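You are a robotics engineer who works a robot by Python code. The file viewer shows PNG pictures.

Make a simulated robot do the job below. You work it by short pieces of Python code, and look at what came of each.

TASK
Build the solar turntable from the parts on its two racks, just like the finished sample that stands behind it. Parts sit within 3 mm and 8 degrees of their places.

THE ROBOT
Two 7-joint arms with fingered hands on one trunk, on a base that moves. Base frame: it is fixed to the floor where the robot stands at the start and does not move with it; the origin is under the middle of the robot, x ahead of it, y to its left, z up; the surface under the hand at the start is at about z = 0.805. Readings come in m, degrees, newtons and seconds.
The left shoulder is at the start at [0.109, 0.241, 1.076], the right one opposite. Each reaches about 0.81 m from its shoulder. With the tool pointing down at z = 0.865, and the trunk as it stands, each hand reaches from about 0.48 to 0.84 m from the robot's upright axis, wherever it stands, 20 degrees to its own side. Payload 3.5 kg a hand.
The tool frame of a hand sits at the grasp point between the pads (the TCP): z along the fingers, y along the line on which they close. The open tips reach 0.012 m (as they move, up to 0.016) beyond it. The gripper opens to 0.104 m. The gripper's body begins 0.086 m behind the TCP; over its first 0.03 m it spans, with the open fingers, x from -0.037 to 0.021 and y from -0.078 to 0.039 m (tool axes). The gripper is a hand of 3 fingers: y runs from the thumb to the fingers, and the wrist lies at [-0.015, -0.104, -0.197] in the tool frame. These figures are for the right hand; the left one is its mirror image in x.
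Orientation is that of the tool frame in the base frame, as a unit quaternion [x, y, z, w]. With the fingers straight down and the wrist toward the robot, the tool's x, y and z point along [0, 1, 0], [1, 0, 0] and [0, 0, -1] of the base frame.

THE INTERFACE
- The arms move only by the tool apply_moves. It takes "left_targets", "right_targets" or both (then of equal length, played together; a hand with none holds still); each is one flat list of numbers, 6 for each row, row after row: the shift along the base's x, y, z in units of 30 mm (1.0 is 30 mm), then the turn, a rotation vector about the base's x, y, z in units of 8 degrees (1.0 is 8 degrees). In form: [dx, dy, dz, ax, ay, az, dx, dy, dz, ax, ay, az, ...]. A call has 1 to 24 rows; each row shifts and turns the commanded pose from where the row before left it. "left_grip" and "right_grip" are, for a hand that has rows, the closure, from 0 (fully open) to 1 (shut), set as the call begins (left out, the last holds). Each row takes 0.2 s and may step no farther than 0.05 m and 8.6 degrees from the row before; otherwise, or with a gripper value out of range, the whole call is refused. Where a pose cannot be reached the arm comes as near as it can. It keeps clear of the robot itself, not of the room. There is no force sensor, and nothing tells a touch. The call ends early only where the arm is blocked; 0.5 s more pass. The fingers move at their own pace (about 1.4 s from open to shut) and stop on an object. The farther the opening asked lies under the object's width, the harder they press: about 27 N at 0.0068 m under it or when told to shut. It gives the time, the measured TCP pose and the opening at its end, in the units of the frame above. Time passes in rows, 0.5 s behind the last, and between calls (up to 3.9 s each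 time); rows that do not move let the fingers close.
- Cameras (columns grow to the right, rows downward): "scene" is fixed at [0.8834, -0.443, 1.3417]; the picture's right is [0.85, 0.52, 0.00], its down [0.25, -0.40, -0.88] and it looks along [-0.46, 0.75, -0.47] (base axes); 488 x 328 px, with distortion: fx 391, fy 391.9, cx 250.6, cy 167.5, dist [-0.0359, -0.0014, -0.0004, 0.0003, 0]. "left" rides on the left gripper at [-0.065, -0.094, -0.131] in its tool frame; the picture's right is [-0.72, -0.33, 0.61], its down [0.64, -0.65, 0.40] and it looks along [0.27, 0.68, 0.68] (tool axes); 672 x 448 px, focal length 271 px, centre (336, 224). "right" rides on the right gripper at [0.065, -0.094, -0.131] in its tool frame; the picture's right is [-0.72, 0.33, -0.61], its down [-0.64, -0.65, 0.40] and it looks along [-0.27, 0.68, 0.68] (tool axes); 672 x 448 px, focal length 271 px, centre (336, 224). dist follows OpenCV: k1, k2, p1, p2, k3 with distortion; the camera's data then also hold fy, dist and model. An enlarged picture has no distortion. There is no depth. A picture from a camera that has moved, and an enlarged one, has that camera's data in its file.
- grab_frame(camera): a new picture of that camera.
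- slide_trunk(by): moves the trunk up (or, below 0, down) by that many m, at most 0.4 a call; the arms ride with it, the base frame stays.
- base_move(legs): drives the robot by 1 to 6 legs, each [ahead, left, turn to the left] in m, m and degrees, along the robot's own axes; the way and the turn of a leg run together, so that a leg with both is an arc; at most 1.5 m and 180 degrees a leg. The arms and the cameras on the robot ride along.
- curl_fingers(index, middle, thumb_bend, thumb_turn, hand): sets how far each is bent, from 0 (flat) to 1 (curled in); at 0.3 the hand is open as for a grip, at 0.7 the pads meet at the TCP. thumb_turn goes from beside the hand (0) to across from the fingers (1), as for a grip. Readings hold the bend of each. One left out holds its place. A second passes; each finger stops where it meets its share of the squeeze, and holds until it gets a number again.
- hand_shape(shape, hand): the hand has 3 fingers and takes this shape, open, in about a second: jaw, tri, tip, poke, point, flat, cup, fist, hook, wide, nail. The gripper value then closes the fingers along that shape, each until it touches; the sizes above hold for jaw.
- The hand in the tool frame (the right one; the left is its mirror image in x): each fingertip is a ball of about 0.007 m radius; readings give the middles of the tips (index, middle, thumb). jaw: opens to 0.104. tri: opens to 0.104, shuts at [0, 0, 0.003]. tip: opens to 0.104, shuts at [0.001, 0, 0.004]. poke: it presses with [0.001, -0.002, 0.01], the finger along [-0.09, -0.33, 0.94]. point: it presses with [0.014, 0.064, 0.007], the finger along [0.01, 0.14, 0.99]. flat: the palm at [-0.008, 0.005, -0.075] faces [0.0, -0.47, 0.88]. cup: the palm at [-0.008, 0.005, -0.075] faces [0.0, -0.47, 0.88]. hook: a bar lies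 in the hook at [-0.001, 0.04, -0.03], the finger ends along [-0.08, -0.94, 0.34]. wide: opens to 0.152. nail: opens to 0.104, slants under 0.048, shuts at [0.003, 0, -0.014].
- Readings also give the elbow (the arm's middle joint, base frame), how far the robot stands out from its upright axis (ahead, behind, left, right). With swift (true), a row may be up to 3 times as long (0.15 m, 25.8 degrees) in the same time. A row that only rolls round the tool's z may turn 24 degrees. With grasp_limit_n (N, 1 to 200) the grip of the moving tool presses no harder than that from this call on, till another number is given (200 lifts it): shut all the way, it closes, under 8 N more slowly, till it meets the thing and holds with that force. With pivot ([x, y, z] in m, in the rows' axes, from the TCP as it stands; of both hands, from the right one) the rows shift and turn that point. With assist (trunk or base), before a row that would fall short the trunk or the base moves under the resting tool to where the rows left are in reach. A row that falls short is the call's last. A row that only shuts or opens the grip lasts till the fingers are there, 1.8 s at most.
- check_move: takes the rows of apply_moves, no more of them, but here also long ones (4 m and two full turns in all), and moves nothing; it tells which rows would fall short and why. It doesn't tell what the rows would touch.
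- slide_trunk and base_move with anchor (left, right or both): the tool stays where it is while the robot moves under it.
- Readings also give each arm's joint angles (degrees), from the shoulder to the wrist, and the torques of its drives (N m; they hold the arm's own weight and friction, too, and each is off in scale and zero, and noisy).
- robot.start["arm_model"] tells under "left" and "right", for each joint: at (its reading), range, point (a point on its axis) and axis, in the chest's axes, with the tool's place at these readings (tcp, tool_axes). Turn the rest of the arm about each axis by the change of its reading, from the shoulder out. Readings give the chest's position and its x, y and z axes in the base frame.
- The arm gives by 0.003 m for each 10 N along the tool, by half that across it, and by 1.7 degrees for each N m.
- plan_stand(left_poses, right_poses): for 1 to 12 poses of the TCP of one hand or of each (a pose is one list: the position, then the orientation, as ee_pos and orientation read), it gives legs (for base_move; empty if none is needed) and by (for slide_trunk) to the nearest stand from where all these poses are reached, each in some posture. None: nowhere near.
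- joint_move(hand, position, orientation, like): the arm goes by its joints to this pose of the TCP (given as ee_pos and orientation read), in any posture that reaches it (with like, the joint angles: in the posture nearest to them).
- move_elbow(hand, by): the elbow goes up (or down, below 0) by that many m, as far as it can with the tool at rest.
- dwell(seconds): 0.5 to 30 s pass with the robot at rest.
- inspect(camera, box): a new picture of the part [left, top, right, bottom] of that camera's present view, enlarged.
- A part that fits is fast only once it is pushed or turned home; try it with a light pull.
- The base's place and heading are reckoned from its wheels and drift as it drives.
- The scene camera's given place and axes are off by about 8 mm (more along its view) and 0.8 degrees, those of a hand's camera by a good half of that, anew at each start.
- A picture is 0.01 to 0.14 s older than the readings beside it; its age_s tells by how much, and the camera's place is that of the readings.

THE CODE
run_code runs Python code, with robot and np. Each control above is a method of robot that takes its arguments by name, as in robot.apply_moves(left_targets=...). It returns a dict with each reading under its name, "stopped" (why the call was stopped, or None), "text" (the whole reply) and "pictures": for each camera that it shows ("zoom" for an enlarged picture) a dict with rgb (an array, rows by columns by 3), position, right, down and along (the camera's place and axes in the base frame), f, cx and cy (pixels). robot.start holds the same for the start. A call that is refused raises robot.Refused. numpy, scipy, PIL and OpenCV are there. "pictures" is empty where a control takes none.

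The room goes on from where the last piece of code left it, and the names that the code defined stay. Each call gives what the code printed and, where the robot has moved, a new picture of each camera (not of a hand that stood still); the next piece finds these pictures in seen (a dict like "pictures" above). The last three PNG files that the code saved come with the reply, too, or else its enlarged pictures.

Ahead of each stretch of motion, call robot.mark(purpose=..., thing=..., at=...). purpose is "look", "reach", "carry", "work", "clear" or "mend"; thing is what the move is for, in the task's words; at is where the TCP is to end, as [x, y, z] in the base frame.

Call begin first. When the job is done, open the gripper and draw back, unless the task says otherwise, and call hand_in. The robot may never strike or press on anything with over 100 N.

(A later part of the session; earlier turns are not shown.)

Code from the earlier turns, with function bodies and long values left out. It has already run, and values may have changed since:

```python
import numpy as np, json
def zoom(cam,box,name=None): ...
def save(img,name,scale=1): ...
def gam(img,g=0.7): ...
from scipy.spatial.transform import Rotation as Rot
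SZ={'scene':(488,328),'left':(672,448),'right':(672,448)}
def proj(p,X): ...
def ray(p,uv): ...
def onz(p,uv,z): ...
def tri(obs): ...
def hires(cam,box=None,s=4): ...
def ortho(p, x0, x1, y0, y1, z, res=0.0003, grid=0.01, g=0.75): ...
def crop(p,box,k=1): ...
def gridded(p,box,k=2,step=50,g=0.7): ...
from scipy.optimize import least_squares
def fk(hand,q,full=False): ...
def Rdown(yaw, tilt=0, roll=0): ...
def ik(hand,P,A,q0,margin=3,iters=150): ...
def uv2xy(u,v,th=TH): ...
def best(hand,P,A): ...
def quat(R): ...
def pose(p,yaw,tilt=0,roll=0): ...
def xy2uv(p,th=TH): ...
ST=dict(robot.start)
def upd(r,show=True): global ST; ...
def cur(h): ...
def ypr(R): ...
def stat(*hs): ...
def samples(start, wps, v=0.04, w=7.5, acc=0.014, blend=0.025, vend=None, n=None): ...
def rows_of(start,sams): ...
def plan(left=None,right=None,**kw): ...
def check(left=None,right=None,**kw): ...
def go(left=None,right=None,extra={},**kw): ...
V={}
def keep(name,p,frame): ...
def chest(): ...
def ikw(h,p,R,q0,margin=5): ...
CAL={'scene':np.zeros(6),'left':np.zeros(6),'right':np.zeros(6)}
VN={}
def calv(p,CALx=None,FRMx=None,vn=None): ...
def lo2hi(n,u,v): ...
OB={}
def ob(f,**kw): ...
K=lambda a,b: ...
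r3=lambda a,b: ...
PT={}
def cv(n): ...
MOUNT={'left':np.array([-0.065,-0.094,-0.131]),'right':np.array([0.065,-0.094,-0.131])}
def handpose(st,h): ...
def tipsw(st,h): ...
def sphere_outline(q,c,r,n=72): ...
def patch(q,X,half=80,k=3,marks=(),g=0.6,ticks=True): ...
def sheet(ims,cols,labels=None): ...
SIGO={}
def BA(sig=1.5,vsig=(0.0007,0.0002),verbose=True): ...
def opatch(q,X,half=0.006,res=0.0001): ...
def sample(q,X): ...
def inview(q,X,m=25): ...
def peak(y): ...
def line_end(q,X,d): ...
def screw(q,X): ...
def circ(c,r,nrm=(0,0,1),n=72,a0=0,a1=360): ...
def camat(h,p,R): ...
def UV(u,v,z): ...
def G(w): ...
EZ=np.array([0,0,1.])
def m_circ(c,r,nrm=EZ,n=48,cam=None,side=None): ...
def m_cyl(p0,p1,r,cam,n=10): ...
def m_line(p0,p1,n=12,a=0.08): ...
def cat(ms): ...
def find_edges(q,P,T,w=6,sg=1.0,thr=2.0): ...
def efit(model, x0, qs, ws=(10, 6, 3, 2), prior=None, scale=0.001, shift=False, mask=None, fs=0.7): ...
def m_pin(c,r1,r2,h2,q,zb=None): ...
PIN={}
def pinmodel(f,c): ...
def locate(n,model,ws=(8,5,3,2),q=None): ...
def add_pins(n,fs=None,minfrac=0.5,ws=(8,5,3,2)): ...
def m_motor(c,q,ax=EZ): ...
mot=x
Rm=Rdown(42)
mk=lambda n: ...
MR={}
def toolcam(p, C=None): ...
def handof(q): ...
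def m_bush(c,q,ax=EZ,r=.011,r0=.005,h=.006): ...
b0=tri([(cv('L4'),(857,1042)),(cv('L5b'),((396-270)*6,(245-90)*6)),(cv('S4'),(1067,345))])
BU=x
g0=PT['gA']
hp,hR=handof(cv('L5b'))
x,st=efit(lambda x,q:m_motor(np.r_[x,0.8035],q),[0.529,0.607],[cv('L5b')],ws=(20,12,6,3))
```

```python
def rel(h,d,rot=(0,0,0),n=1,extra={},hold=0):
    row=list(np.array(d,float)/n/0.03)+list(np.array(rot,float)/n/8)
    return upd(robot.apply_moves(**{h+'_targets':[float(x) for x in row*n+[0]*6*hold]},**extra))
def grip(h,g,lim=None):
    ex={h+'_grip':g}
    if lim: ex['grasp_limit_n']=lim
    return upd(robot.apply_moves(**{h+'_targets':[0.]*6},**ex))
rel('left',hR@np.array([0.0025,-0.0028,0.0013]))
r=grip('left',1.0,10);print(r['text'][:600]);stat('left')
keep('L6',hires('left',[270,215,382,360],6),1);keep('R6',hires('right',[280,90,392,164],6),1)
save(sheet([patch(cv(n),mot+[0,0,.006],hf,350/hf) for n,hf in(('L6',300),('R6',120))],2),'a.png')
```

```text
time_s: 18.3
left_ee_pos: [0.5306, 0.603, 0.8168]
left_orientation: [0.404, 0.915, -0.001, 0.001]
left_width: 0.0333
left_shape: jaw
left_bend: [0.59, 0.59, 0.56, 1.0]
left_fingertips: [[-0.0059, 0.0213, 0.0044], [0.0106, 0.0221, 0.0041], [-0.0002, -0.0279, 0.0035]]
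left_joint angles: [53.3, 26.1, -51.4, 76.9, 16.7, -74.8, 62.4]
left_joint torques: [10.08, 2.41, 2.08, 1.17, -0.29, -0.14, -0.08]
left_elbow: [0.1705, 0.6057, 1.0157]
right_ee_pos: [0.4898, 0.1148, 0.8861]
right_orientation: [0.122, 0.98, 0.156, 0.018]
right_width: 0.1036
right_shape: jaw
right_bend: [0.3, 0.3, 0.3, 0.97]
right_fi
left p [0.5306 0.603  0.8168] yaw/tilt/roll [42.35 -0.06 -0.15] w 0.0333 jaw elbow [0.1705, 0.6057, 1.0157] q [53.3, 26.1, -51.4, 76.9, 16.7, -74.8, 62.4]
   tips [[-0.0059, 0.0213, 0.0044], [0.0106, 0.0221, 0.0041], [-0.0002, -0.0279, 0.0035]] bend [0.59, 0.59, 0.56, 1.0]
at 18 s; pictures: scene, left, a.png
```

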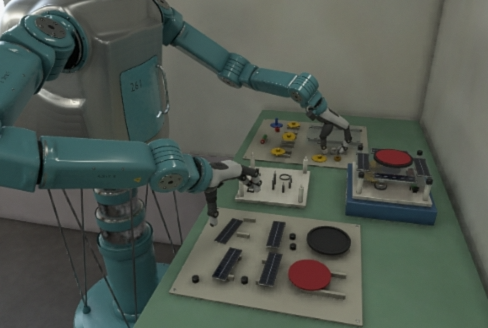

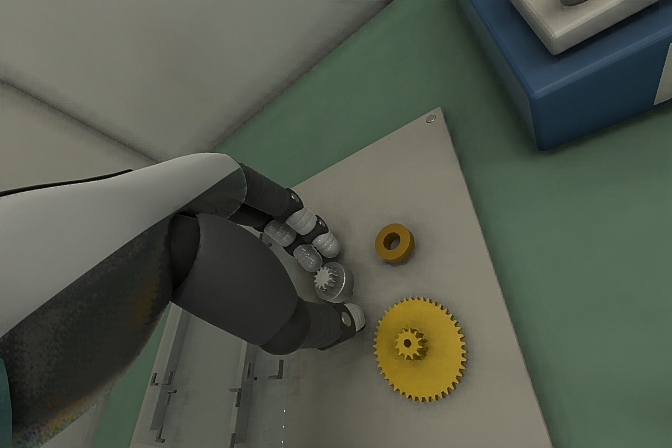

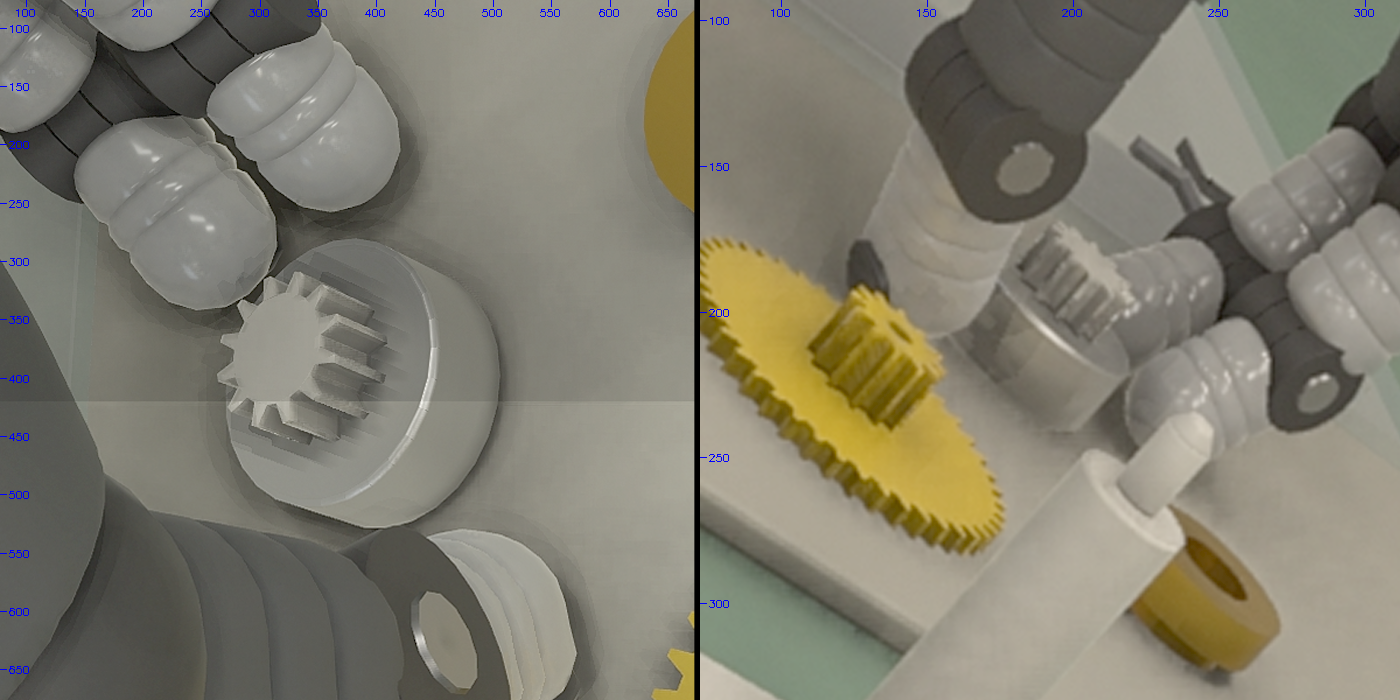

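```python
robot.mark(purpose='mend',thing='the motor (tips drag on the rack, ease up)',at=[0.5306,0.603,0.8172])
r=rel('left',[0,0,0.0022],hold=2,extra=dict(left_grip=1.0,grasp_limit_n=10));stat('left');print(ST['left_joint torques'])
keep('L6',hires('left',[270,215,382,360],6),1);keep('R6',hires('right',[280,90,392,164],6),1);keep('S6',hires('scene',[295,130,376,184],6),1)
save(sheet([patch(cv(n),mot+[0,0,.006],hf,270/hf) for n,hf in(('L6',300),('R6',100),('S6',80))],3),'a.png')
```

```text
left p [0.5301 0.6031 0.8168] yaw/tilt/roll [42.35 -0.05  0.1 ] w 0.0155 jaw elbow [0.1694, 0.6007, 1.0148] q [53.3, 26.1, -51.4, 77.0, 16.6, -75.1, 62.4]
   tips [[-0.006, 0.012, 0.0042], [0.0114, 0.0127, 0.0036], [-0.0002, -0.0186, 0.0031]] bend [0.67, 0.66, 0.62, 1.0]
[11.79, 2.31, 3.17, 2.13, -0.36, 0.21, 0.02]
at 19 s; pictures: scene, left, a.png
```

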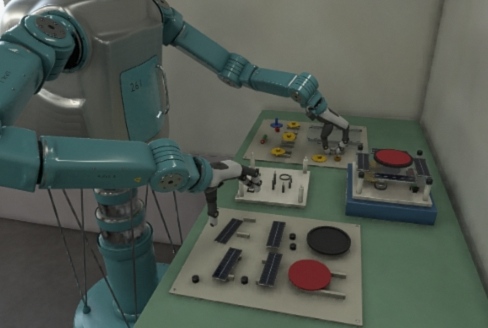

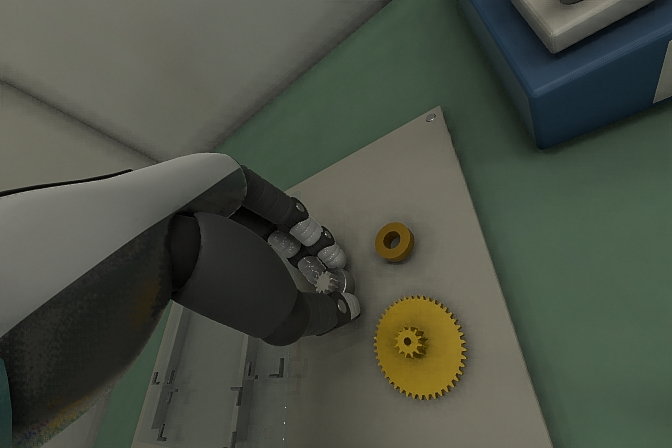

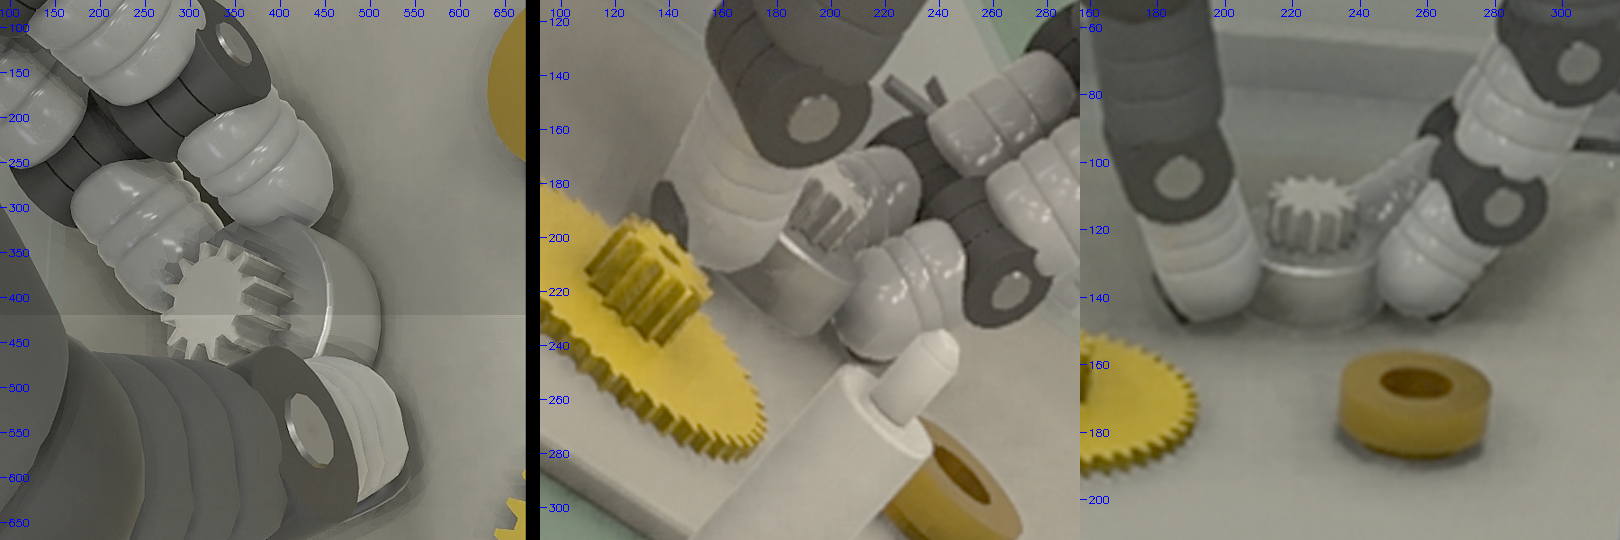

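```python
keep('L6b',hires('left',[270,90,490,420],6),1);keep('R6b',hires('right',[150,0,390,260],6),1)
def fixview(n,fs):
    q=cv(n)
    for f in fs:
        if f=='bush': x,st=locate(n,lambda x,q:m_bush(PT['bush'],q,EZ,.011,.0054,.006),ws=(18,10,5,3,2));OB['bush'][n]=proj(q,PT['bush'])+x;print(n,f,x,st)
fixview('L6b',['bush']);fixview('S6',['bush']);print(add_pins('R6b',ws=(14,8,5,3,2)))
rp=BA(sig=1.5,vsig=(0.001,0.0007),verbose=False)
hp,hR=handof(cv('L6b'));print(hp,ypr(hR));T=np.array(ST['left_fingertips'])@hR.T+hp;print(T)
mk=lambda n:[(sphere_outline(cv(n),c,0.007),(0,255,0)) for c in T]+[(T*[1,1,0]+[0,0,0.8035],(255,0,0))]
save(sheet([patch(cv(n),mot+[0,0,.006],hf,270/hf,mk(n)) for n,hf in(('L6b',300),('R6b',80),('S6',60))],3),'a.png')
```

```text
L6b bush [4.3829 2.4508] (79, 79, 0.36)
S6 bush [ 0.0729 -0.0497] (70, 79, 0.39)
[('G1', [0.4, -1.9], 61), ('G2', [0.5, -1.9], 45), ('G3', [0.6, -2.1], 58), ('G4', [0.6, -2.0], 57), ('G5', [0.6, -2.1], 58), ('P1', [0.5, -3.0], 60), ('P2', [0.3, -1.5], 54), ('P3', [1.0, -2.0], 44), ('P4', [0.8, -2.8], 55)]
[0.53   0.604  0.8166] [42.2367 -0.0993  0.1098]
[[0.5429 0.6076 0.8124]
 [0.5317 0.621  0.813 ]
 [0.5164 0.5913 0.8136]]
at 19 s; pictures: a.png
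```

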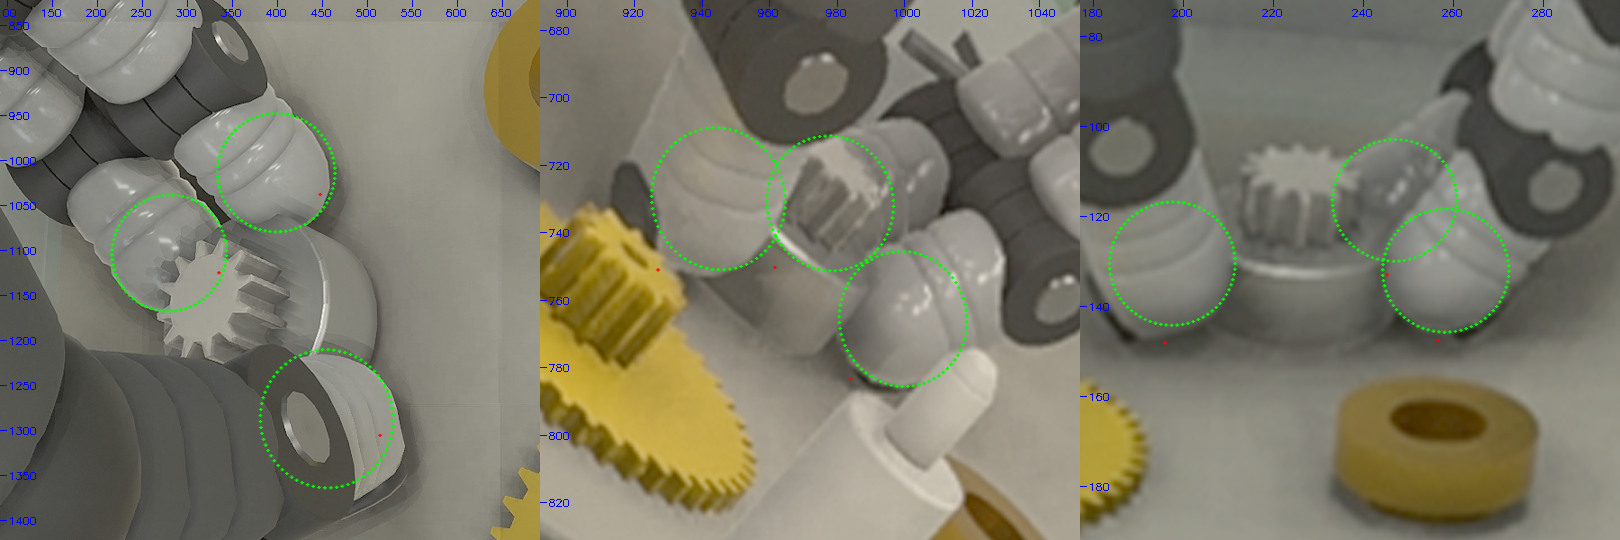

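```python
def m_ring(c,q,ri,ro,h):
    cam=q['position'];return cat([m_circ(c,ri,n=48),m_circ(c,ro,n=48),m_circ(c-EZ*h,ro,n=36,cam=cam,side='near'),m_circ(c-EZ*h,ri,n=24,cam=cam,side='far')])
r0=tri([(cv('S0'),(749,459)),(cv('L0'),(1053,1163))])[0]
x,st=efit(lambda x,q:m_ring(x[:3],q,*x[3:]),np.r_[r0,.0125,.015,.0035],[cv(n) for n in('S0','L0','R3','R4')],ws=(5,4,3,2));print(x,st);RING=x
ZB=0.8113
inh=np.array([0.0033,-0.0021,0.0131])
ph=np.r_[RING[:2],RING[2]+0.008]-Rm@inh
p0,R0=cur('left')
robot.mark(purpose='carry',thing='the motor to its ring on the base plate',at=list(map(float,np.r_[RING[:2],ZB]-Rm@inh)))
r=go([(np.r_[p0[:2],0.895],Rm),(np.r_[ph[:2],0.895],Rm),(ph,Rm)],acc=0.01,vend=0.006,blend=0.03);stat('left')
keep('L7',hires('left',[270,215,420,400],6),1);keep('R7',hires('right',[190,60,340,210],6),1);keep('S7',hires('scene',[230,145,311,205],6),1)
print(add_pins('L7',ws=(20,12,6,3,2)),add_pins('R7',ws=(12,6,3,2)))
mk=lambda n:[(m_ring(RING[:3],cv(n),*RING[3:])[0],(255,0,0))]
save(sheet([patch(cv(n),RING[:3]+[0,0,.01],hf,270/hf,mk(n)) for n,hf in(('L7',350),('R7',150),('S7',90))],3),'a.png')
```

```text
[0.4743 0.385  0.815  0.0124 0.015  0.0039] [(111, 126, 0.33), (126, 126, 0.24), (96, 126, 0.33), (105, 126, 0.26)]
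left 14 rows; err mm [-0.5  1.4 -1.2] deg [ 0.2   0.16 -0.16] w 0.0139 elbow [0.1961, 0.5216, 0.9816]
left p [0.4775 0.3854 0.8349] yaw/tilt/roll [41.84  0.01  0.26] w 0.0139 jaw elbow [0.1961, 0.5216, 0.9816] q [49.4, 9.6, -64.2, 95.7, 4.6, -102.4, 81.9]
   tips [[-0.0061, 0.0113, 0.0041], [0.0113, 0.0116, 0.0042], [-0.0008, -0.0206, 0.0031]] bend [0.67, 0.66, 0.62, 1.0]
[('G1', [-16.6, -2.8], 49), ('G2', [-17.9, -3.4], 39), ('G5', [-18.5, -0.8], 44)] [('G1', [-0.2, -1.2], 60), ('G2', [0.0, -1.3], 42), ('G3', [-0.5, -0.8], 60), ('G4', [-0.5, -1.0], 59), ('G5', [-0.3, -1.0], 53), ('P1', [-0.9, -0.9], 56), ('P4', [-1.0, -0.8], 53)]
at 23 s; pictures: scene, left, a.png
```

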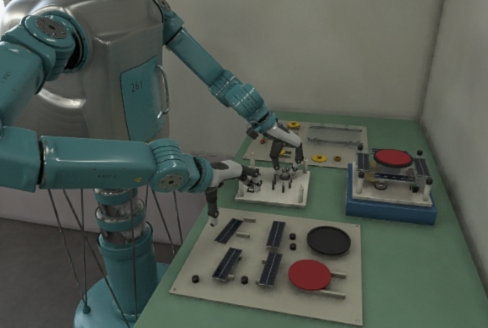

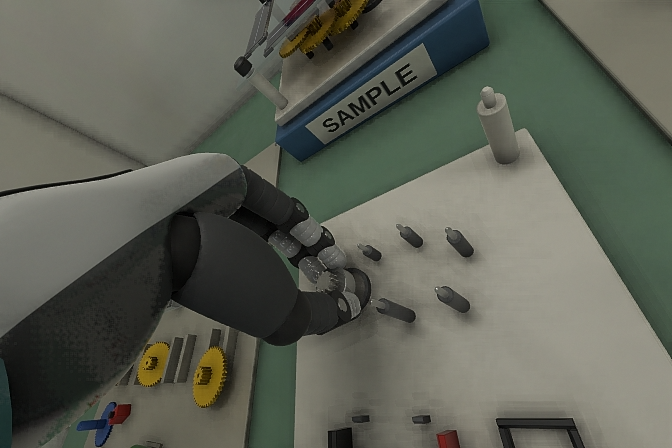

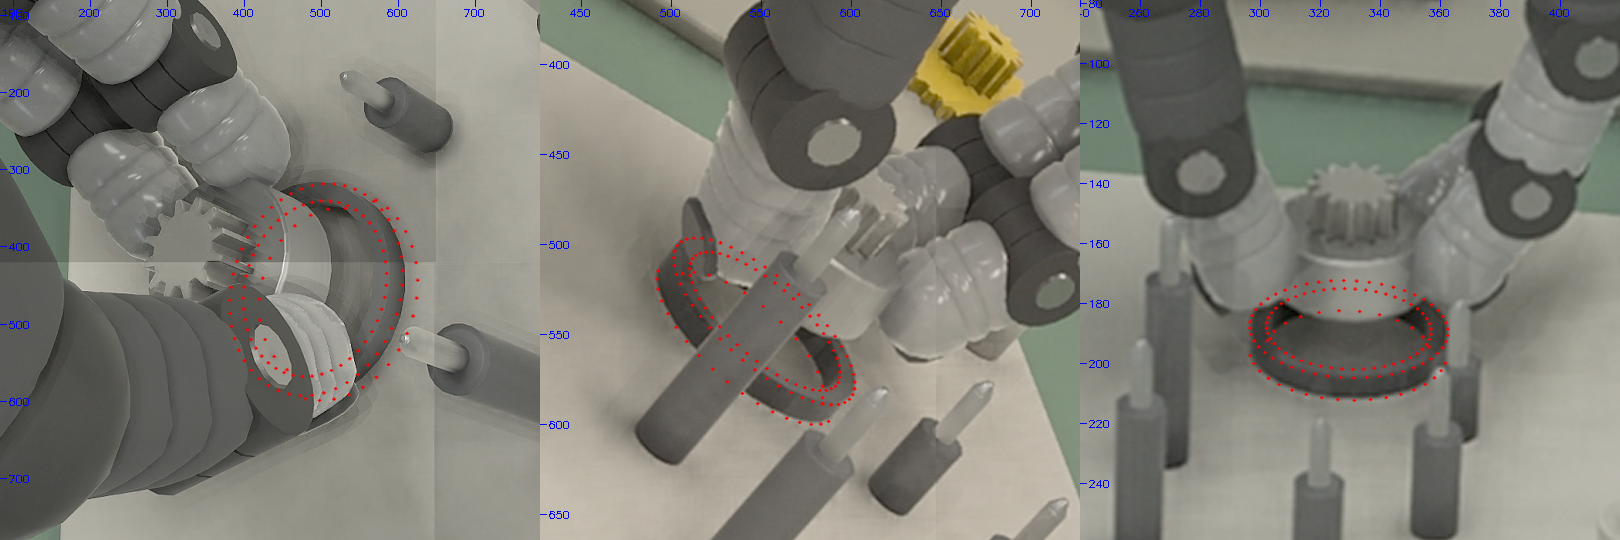

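```python
keep('L7',hires('left',[270,70,560,400],6),1)
for f in PIN: OB[f].pop('L7',None)
print(add_pins('L7',ws=(24,14,6,3,2)))
rp=BA(sig=1.5,vsig=(0.001,0.0008))
print(add_pins('L7',ws=(8,5,3,2)))
rp=BA(sig=1.5,vsig=(0.001,0.0008),verbose=False)
x,st=efit(lambda x,q:m_ring(x[:3],q,.0124,.015,.004),RING[:3],[cv(n) for n in('S0','L0','R3','R4','L7')],ws=(5,4,3,2));print(x,st);RING[:3]=x
hp,hR=handof(cv('L7'));print(hp,ypr(hR))
ptop=tri([(cv('L7'),(352,410+145*6)),(cv('S7'),(331,140))]);print(ptop)
c0=np.r_[ptop[0][:2],ptop[0][2]-0.0178]
def axv(a): v=np.array([a[0],a[1],1.]);return v/np.linalg.norm(v)
def m_motor2(x,q):
    c=x[:3];ax=axv(x[3:5]);cam=q['position']
    return cat([m_circ(c+ax*.0002,.0119,ax,60,cam,'near'),m_cyl(c+ax*.001,c+ax*.009,.012,cam,5),m_circ(c+ax*.0098,.0117,ax,40,cam,'far')])
x,st=efit(m_motor2,np.r_[c0,0,0],[cv(n) for n in('L7','R7','S7')],ws=(6,4,3,2),prior=[.001]*3+[.03,.03]);print(x,st);MO=x
mk=lambda n:[(m_ring(RING[:3],cv(n),*RING[3:])[0],(255,0,0)),(m_motor2(MO,cv(n))[0],(0,255,0)),(circ(MO[:3]+axv(MO[3:])*.0178,.007,axv(MO[3:])),(0,0,255))]
save(sheet([patch(cv(n),RING[:3]+[0,0,.01],hf,270/hf,mk(n)) for n,hf in(('L7',220),('R7',100),('S7',60))],3),'a.png')
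```

```text
[('G1', [-16.7, -2.9], 55), ('G2', [-17.4, -3.3], 44), ('G3', [-19.0, -3.2], 42), ('G4', [-17.9, 0.6], 41), ('G5', [-20.8, -2.0], 50), ('P3', [-18.7, -11.0], 53)]
L3 left 0 [-1.7 -1.5]; L3 left 1 [ 1.7 -0.8]; L3 left 2 [-11.1 -10. ]; R3 right 0 [-2.   2.4]; R3 right 1 [-2.1  0.2]; R3 right 2 [  8.6 -21.8]; S3 left 0 [ 2.1 -1.9]; S3 left 2 [-1.3 -0.1]; S3 right 1 [-1.6  0.5]; S3 right 0 [0.3 1.3]; S3 right 2 [-0.1  1.7]; L4 left 0 [-2.1 -1. ]; L4 left 1 [0.4 1.9]; L4 left 2 [1.3 4.8]; 
rms 0.256742983862531 big {}
scene [ 0.022 -0.498  0.35 ] [-3.77  5.07 -5.24] sd [0.04 0.05 0.05] [0.8 0.7 1. ]
left [-0.492  0.214  0.255] [ 6.45 -1.03  5.03] sd [0.06 0.06 0.05] [0.5 0.4 0.6]
right [-0.007 -0.079 -0.326] [0.49 4.29 1.91] sd [0.05 0.05 0.04] [0.5 0.5 0.6]
{0: array([-0.0001, -0.0019, -0.0061]), 1: array([0., 0., 0.])}
{'L0': (array([-0.01, -0.03, -0.01]), array([ 0.3 ,  0.52, -0.42])), 'L1': (array([ 0.  ,  0.02, -0.02]), array([-0.88, -0.3 ,  0.3 ])), 'L2': (array([-0.01, -0.02,  0.04]), array([ 1.01, -0.24,  0.74])), 'L3': (array([-0.01,  0.02, -0.02]), array([-0.29, -0.27,  0.  ])), 'L4': (array([-0.  , -0.01, -0.  ]), array([ 0.41, -0.43,  0.62])), 'L5b': (array([0.01, 0.02, 0.02]), array([-0.91,  0.69, -0.5 ])), 'L6b': (array([ 0.01, -0.  ,  0.  ]), array([0.04, 0.46, 0.29])), 'L7': (array([-0.01,  0.03, -0.  ]), array([ 0.36, -0.6 , -1.7 ])), 'R0': (array([0.03, 0.01, 0.  ]), array([-0.38,  0.04,  1.35])), 'R1': (array([0.02, 0.02, 0.01]), array([ 0.  , -0.05,  0.98])), 'R3': (array([-0.  ,  0.  ,  0.05]), array([ 0.11,  0.21, -0.37])), 'R4': (array([ 0.03, -0.07, -0.03]), array([-0.09,  0.12, -0.69])), 'R5b': (array([-0.01, -0.01, -0.01]), array([ 0.19,  0.25, -0.46])), 'R6b': (array([ 0.  , -0.02, -0.01]), array([ 0.01,  0.  , -0.43])), 'R7': (array([-0.02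,  0.03, -0.02]), array([0.16, 0.11, 0.01]))}
[('G1', [0.2, -0.0], 55), ('G2', [0.2, 0.1], 55), ('G3', [0.1, -0.2], 49), ('G4', [-0.7, -0.2], 54), ('G5', [0.4, -0.2], 52), ('P3', [-0.8, -0.4], 57)]
[0.4743 0.3851 0.815 ] [(114, 126, 0.39), (125, 126, 0.29), (94, 126, 0.37), (106, 126, 0.36), (53, 126, 0.56)]
[0.4775 0.3851 0.8342] [41.9044 -0.09    0.214 ]
(array([0.4739, 0.3829, 0.8396]), array([0.0015, 0.0015]))
[ 0.4736  0.3823  0.8223 -0.0683  0.0396] [(14, 60, 0.58), (12, 60, 0.54), (30, 60, 0.6)]
at 23 s; pictures: a.png
```

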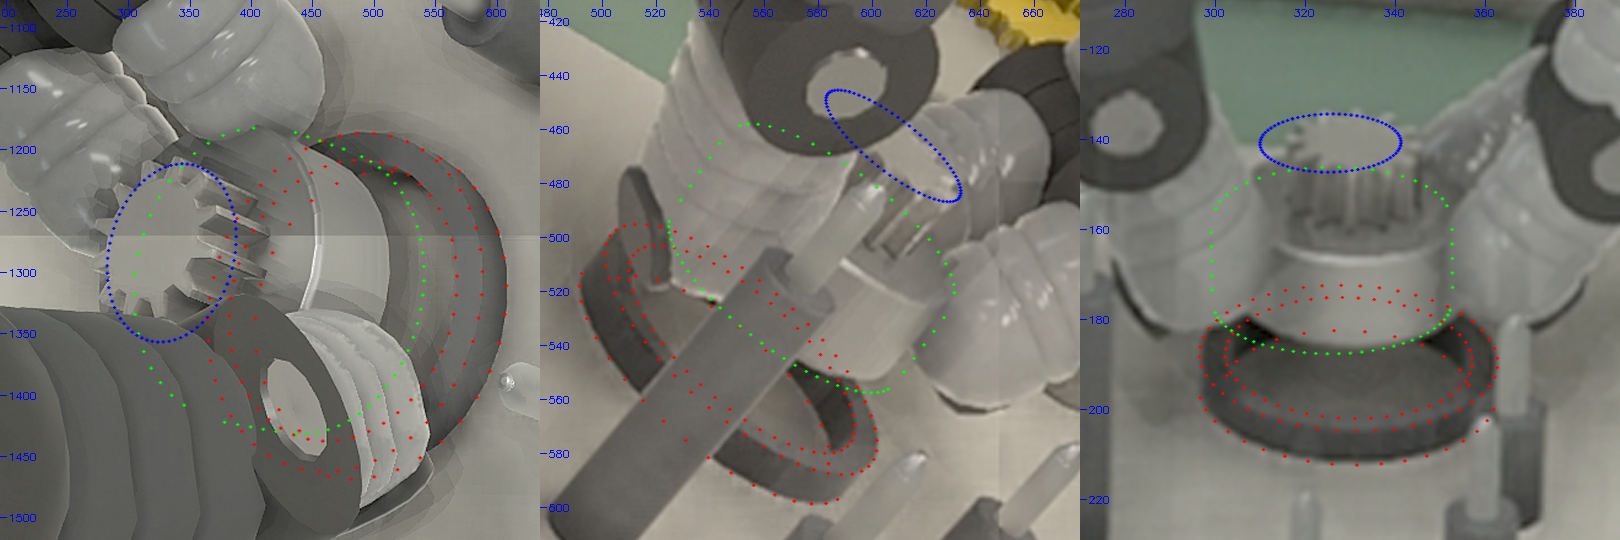

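```python
ptop=tri([(cv('L7'),(321,1278)),(cv('S7'),(331,140))]);print(ptop)
def m_motor2(x,q):
    c=x[:3];ax=axv(x[3:5]);cam=q['position']
    return cat([m_circ(c+ax*.0002,.0119,ax,60,cam,'near'),m_circ(c+ax*.0098,.0117,ax,40,cam,'far'),m_circ(c+ax*.0097,.0118,ax,40,cam,'near')])
x,st=efit(m_motor2,np.r_[hp+hR@inh,0,0],[cv(n) for n in('L7','R7','S7')],ws=(12,8,5,3,2),prior=[.001]*3+[.02,.02]);print(x,st);MO=x
mk=lambda n:[(m_motor2(MO,cv(n))[0],(0,255,0)),(circ(MO[:3]+axv(MO[3:])*.0175,.007,axv(MO[3:])),(0,0,255))]
save(sheet([patch(cv(n),RING[:3]+[0,0,.012],hf,270/hf,mk(n)) for n,hf in(('L7',200),('R7',80),('S7',50))],3),'a.png')
```

```text
(array([0.4731, 0.3865, 0.8387]), array([0.0003, 0.0003]))
[ 0.4736  0.3867  0.8213 -0.0608  0.013 ] [(34, 70, 0.65), (23, 70, 0.49), (47, 70, 0.57)]
at 23 s; pictures: a.png
```

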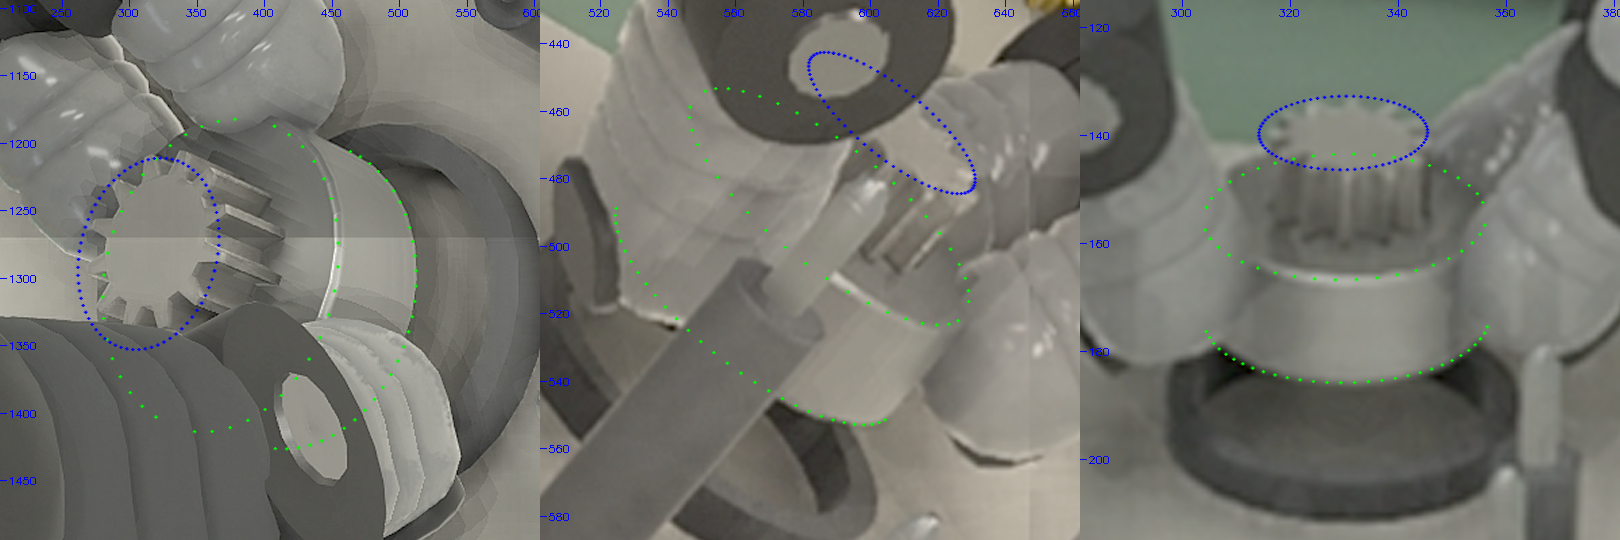

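```python
def rows(h,lst,extra={}):
    out=[]
    for d in lst:
        d=list(d)+[0]*(6-len(d));out+=[d[0]/.03,d[1]/.03,d[2]/.03,d[3]/8,d[4]/8,d[5]/8]
    return upd(robot.apply_moves(**{h+'_targets':[float(x) for x in out]},**extra))
def tq(h): return np.array(ST[h+'_joint torques'])
t0=tq('left')
r=rows('left',[(0.0005,-0.0016,-0.002),(0,0,-0.002),(0,0,-0.002),(0,0,-0.0015),(0,0,-0.001)]);stat('left');print(t0,tq('left'))
def look3(tag,X,boxes=None,hf=(220,80,50),marks=None,cams=('left','right','scene'),sz=270,pins=False):
    names=[]
    for cam in cams:
        n=cam[0].upper()+tag;W,H=SZ[cam]
        p=zoom(cam,[0,0,W,H]);p['cam']=cam;p['frame']=1
        c=proj(calv(p),X);f0={'scene':391.}.get(cam,271.2);c0={'scene':(250.6,167.5)}.get(cam,(336,224))
        c=(c-[p['cx'],p['cy']])*f0/p['f']+c0
        hw,hh=(boxes or {}).get(cam,(W/12,H/12))
        l=int(np.clip(c[0]-hw,0,W-2*hw));t=int(np.clip(c[1]-hh,0,H-2*hh))
        keep(n,hires(cam,[l,t,int(l+2*hw),int(t+2*hh)],6),FRAME);names.append(n)
    return names
FRAME=1
def show(names,X,hf=(220,80,50),marks=None,sz=270,fn='a.png',g=0.6):
    save(sheet([patch(cv(n),X,h_,sz/h_,marks(cv(n)) if marks else (),g=g) for n,h_ in zip(names,hf)],3),fn)
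ns=look3('8',RING[:3]);show(ns,RING[:3]+[0,0,.005])
```

```text
left p [0.4777 0.3842 0.8282] yaw/tilt/roll [42.1   0.1   0.05] w 0.0146 jaw elbow [0.195, 0.5194, 0.9797] q [48.9, 9.3, -64.5, 94.6, 3.9, -101.3, 82.2]
   tips [[-0.0061, 0.0113, 0.0041], [0.0113, 0.0116, 0.0042], [-0.0008, -0.0206, 0.0031]] bend [0.67, 0.66, 0.61, 1.0]
[11.31 -2.09  3.57  4.08 -0.52  0.07  0.05] [ 9.52 -1.82  2.75  2.84 -0.14  0.2   0.03]
at 24 s; pictures: scene, left, a.png
```

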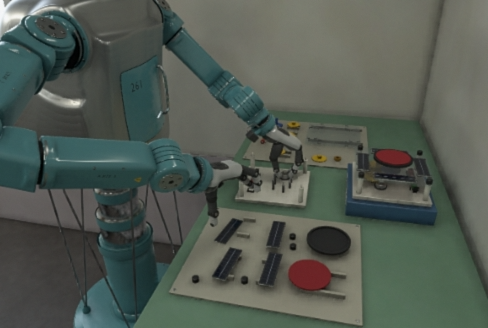

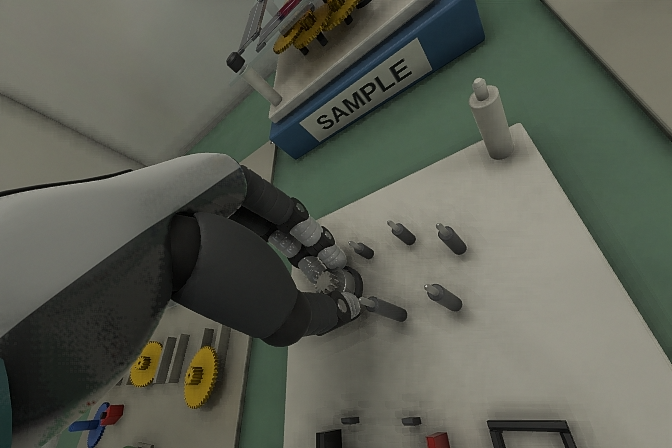

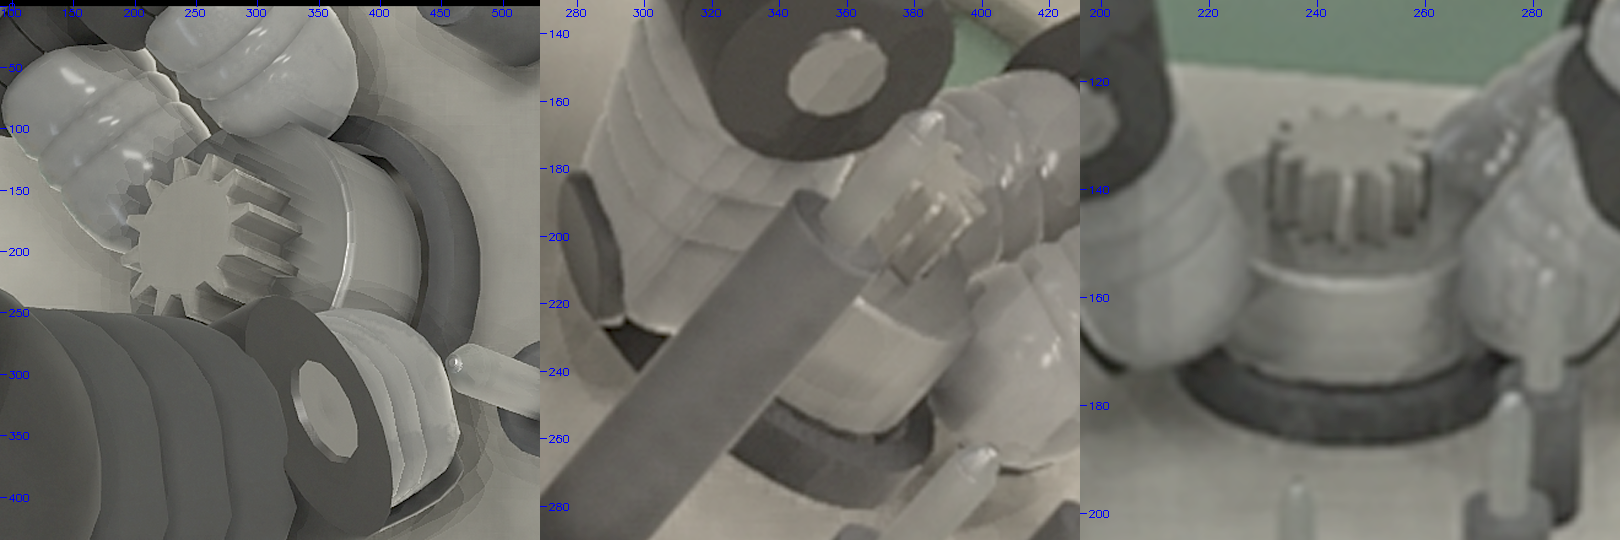

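```python
def static_model(q,which=None):
    ms=[pinmodel(f,PT[f])(None,q) for f in (which or PIN) if inview(q,PT[f],-60)]
    if which is None and inview(q,RING[:3],-60): ms.append(m_ring(RING[:3],q,.0124,.015,.004))
    return cat(ms)
def fixpose(n,model=static_model,ws=(24,14,7,4,2),sig=(0.0007,0.001)):
    p=V[n];x=np.zeros(6);sg=np.array([sig[0]]*3+[sig[1]]*3)
    for w in ws:
        q=calv(p,vn=x);P,T=model(q);e,nn,wt=find_edges(q,P,T,w)
        f=lambda x:np.r_[((proj(calv(p,vn=x),P)-e)*nn).sum(1)*wt,x/sg]
        x=least_squares(f,x,loss='cauchy',f_scale=max(0.7,w/4),x_scale=1e-3).x
    r=f(x)[:-6];g=(wt>0.5)&(np.abs(r)<1.2);VN[n]=x
    print(n,'pose fix mm',(x[3:]*1000).round(1),'deg',np.degrees(x[:3]).round(2),'inl',g.sum(),'/',(wt>0).sum(),np.sqrt((r[g]**2).mean()).round(2))
keep('L8',hires('left',[270,200,480,345],6),1)
fixpose('L8');fixpose('R8',ws=(8,4,2))
x,st=efit(m_motor2,MO+[0.0005,-0.0016,-0.0065,0,0],[cv(n) for n in('L8','R8','S8')],ws=(8,5,3,2),prior=[.001]*3+[.02,.02]);print(x,st,x[:3]-RING[:3]);MO2=x
show(['L8','R8','S8'],RING[:3]+[0,0,.003],hf=(170,70,45),marks=lambda q:[(m_motor2(MO2,q)[0],(0,255,0)),(m_ring(RING[:3],q,.0124,.015,.004)[0],(255,0,0))])
```

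```text
L8 pose fix mm [-0.3  0.5 -0. ] deg [ 0.02 -0.01 -0.02] inl 310 / 403 0.65
R8 pose fix mm [-0.  1. -0.] deg [-0.1   0.02 -0.07] inl 375 / 470 0.49
[ 0.4739  0.3848  0.8153 -0.0196  0.0084] [(26, 70, 0.48), (28, 70, 0.66), (47, 70, 0.59)] [-0.0003 -0.0003  0.0003]
at 24 s; pictures: a.png
```

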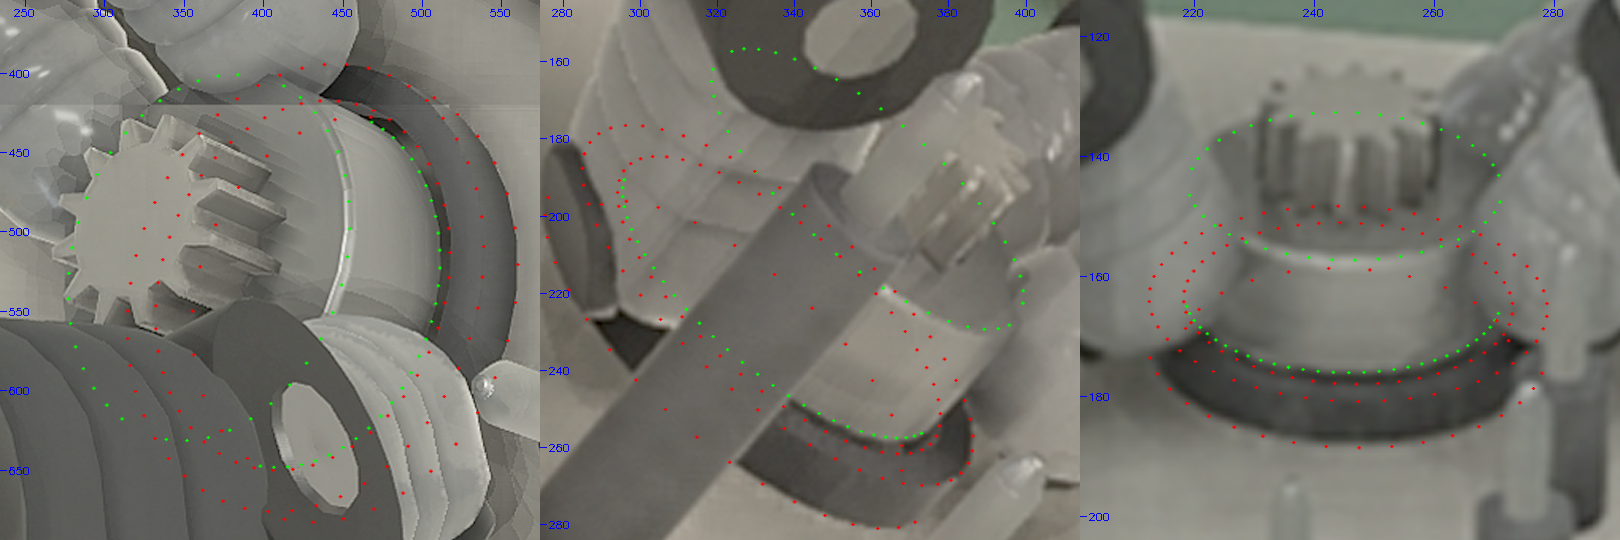

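```python
rows('left',[(0.0003,0.0003,0.0010)])
r=grip('left',G(0.032));stat('left');print(tq('left'))
ns=look3('9',RING[:3],boxes={'left':(100,70)});fixpose('L9');fixpose('R9',ws=(8,4,2))
show(ns,RING[:3]+[0,0,.003],hf=(220,80,50),marks=lambda q:[(m_motor2(np.r_[RING[:2],0.811,0,0],q)[0],(0,255,0))])
```

```text
left p [0.4776 0.3844 0.828 ] yaw/tilt/roll [41.84 -0.05  0.1 ] w 0.0307 jaw elbow [0.198, 0.5217, 0.9821] q [49.8, 9.8, -65.6, 94.6, 5.1, -101.2, 83.2]
   tips [[-0.0062, 0.0219, 0.0039], [0.012, 0.0227, 0.0038], [-0.0003, -0.0248, 0.0029]] bend [0.58, 0.58, 0.58, 1.0]
[11.38 -2.07  3.56  3.24 -0.51  0.04  0.01]
L9 pose fix mm [-0.6  0.  -0.5] deg [ 0.18 -0.15 -0.01] inl 240 / 308 0.59
R9 pose fix mm [0.1 0.6 0.4] deg [-0.12  0.01 -0.02] inl 360 / 456 0.52
at 26 s; pictures: scene, left, a.png
```

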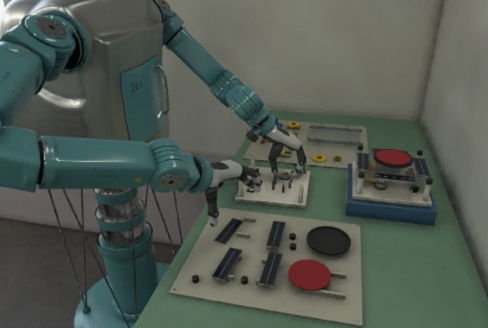

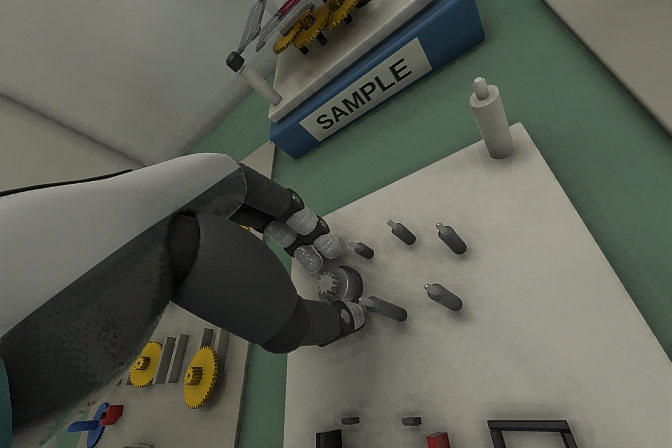

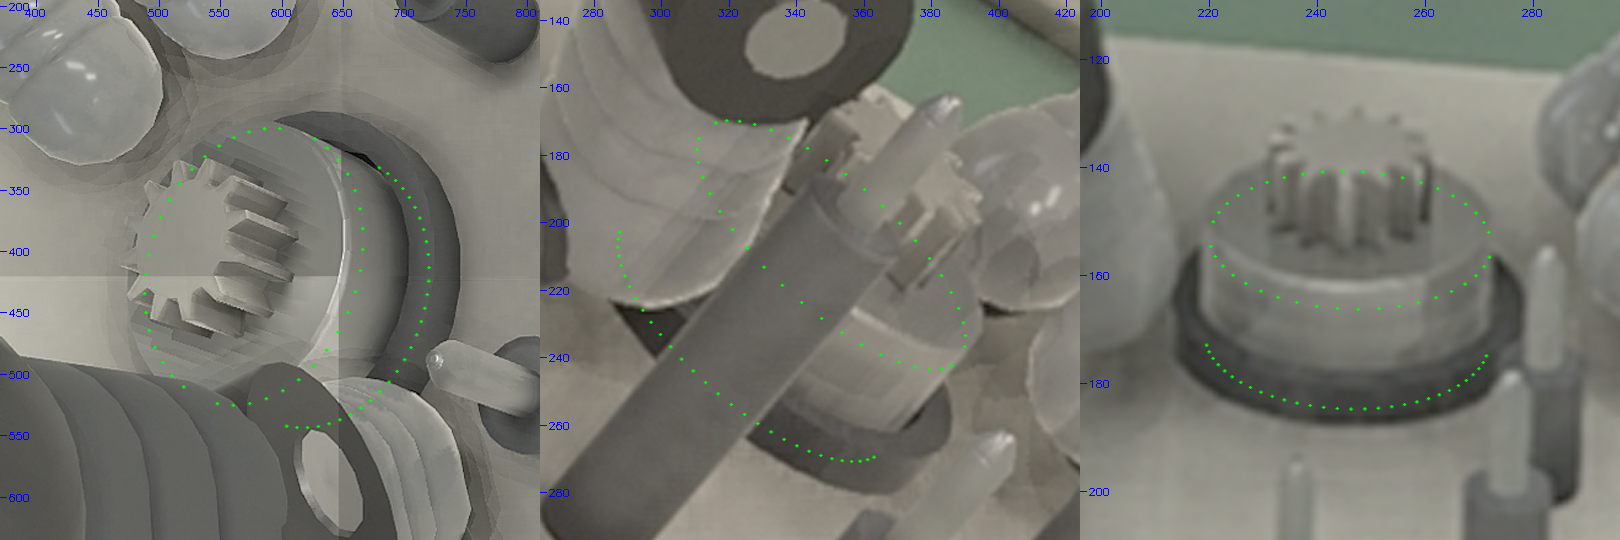

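```python
def m_motor3(x,q):
    c=x[:3];ax=axv(x[3:5]);cam=q['position']
    return cat([m_cyl(c+ax*.005,c+ax*.009,.012,cam,6),m_circ(c+ax*.0098,.0117,ax,50,cam,'far'),m_circ(c+ax*.0097,.0118,ax,50,cam,'near')])
x,st=efit(m_motor3,np.r_[RING[:2],0.8135,0,0],[cv(n) for n in('L9','R9','S9')],ws=(8,5,3,2),prior=[.001]*3+[.05,.05]);print(x,st,x[:3]-RING[:3]);MO3=x
show(ns,RING[:3]+[0,0,.006],hf=(170,70,45),marks=lambda q:[(m_motor3(MO3,q)[0],(0,255,0))])
save(patch(cv('S0'),(1328,505),50,6),'b.png')
```

```text
[0.4741 0.3852 0.8132 0.0075 0.0146] [(39, 62, 0.52), (29, 62, 0.64), (48, 62, 0.48)] [-0.0002  0.0001 -0.0018]
at 26 s; pictures: a.png, b.png
```

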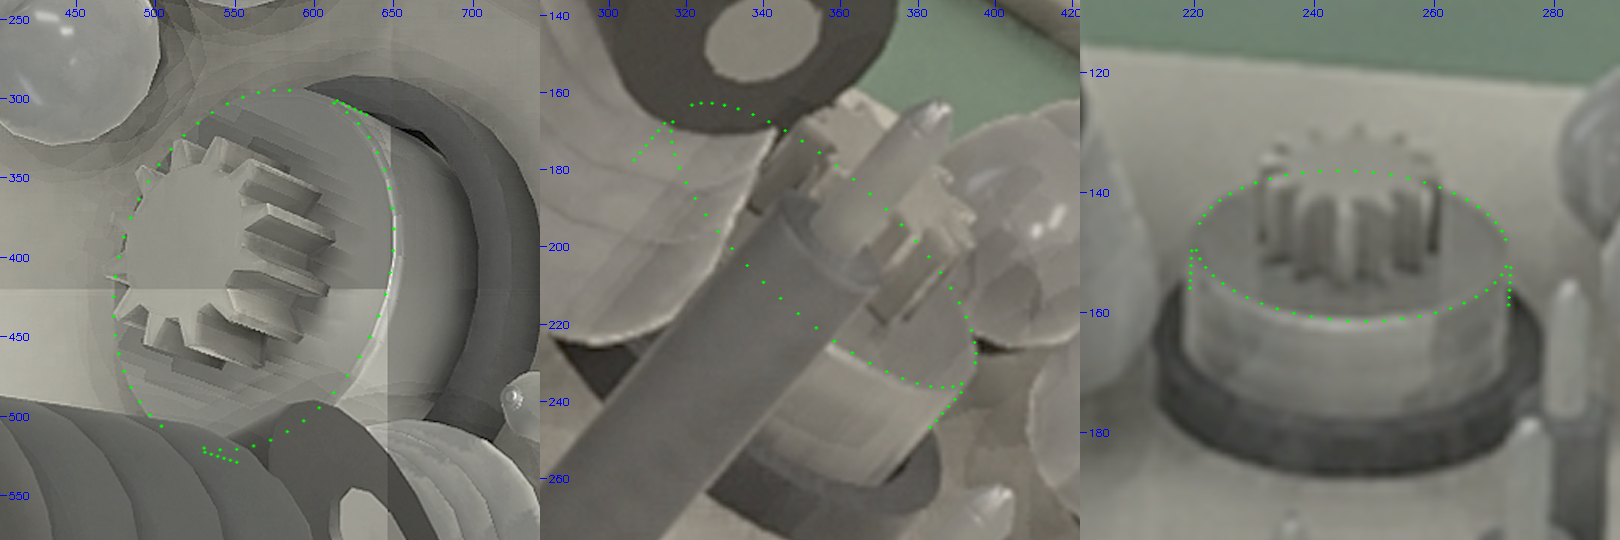

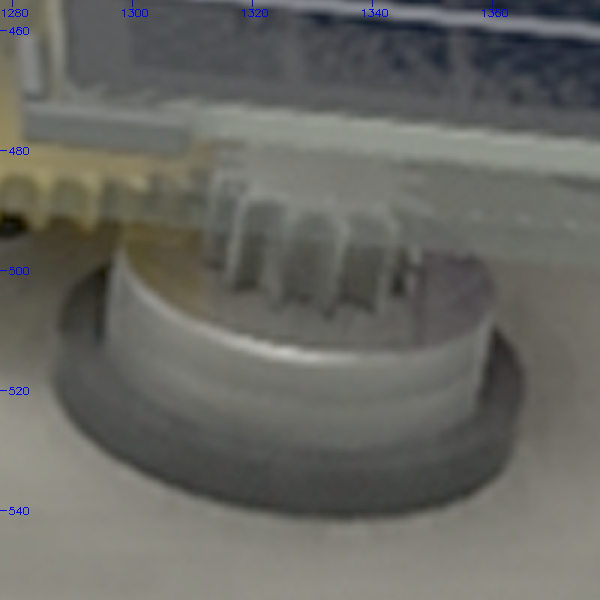

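```python
hp,hR=handof(cv('L9'));d=np.r_[RING[:2],0]-hR@np.array([0.0017,0.0015,0])-hp;d[2]=0;print(hp,d)
robot.mark(purpose='work',thing='press the motor home in its ring',at=list(map(float,np.r_[(hp+d)[:2],0.840])))
rows('left',[(0,0,0.009),(d[0],d[1],0.011)])
t0=tq('left')
r=rows('left',[(0,0,0),(0,0,0),(0,0,-0.004),(0,0,-0.003),(0,0,-0.002),(0,0,-0.002),(0,0,-0.002)],extra=dict(left_grip=1.0,grasp_limit_n=25));stat('left');print(t0,tq('left'))
ns=look3('10',RING[:3],boxes={'left':(100,70)});fixpose('L10');fixpose('R10',ws=(8,4,2))
show(ns,RING[:3]+[0,0,.008],hf=(220,80,50),marks=lambda q:[(m_motor3(np.r_[RING[:2],0.811,0,0],q)[0],(0,255,0))])
```

```text
[0.4782 0.3835 0.8274] [-0.0039 -0.0006  0.    ]
left p [0.4758 0.3834 0.8401] yaw/tilt/roll [41.84  0.15 -0.06] w 0.0002 jaw elbow [0.1964, 0.5259, 0.986] q [49.9, 9.9, -64.6, 96.8, 5.1, -103.1, 82.6]
   tips [[-0.0057, 0.005, 0.0034], [0.0101, 0.0042, 0.0026], [0.002, 0.0005, 0.0016]] bend [0.7, 0.71, 0.7, 1.0]
[11.46 -2.7   3.38  3.15 -0.55 -0.04  0.08] [ 5.72 -0.55  1.08  1.02  0.55 -0.25  0.  ]
L10 pose fix mm [ 0.1 -0.2 -1.4] deg [ 0.13 -0.11  0.05] inl 273 / 347 0.55
R10 pose fix mm [-0.1  0.3 -0.2] deg [ 0.   -0.03 -0.02] inl 394 / 484 0.48
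at 29 s; pictures: scene, left, a.png
```

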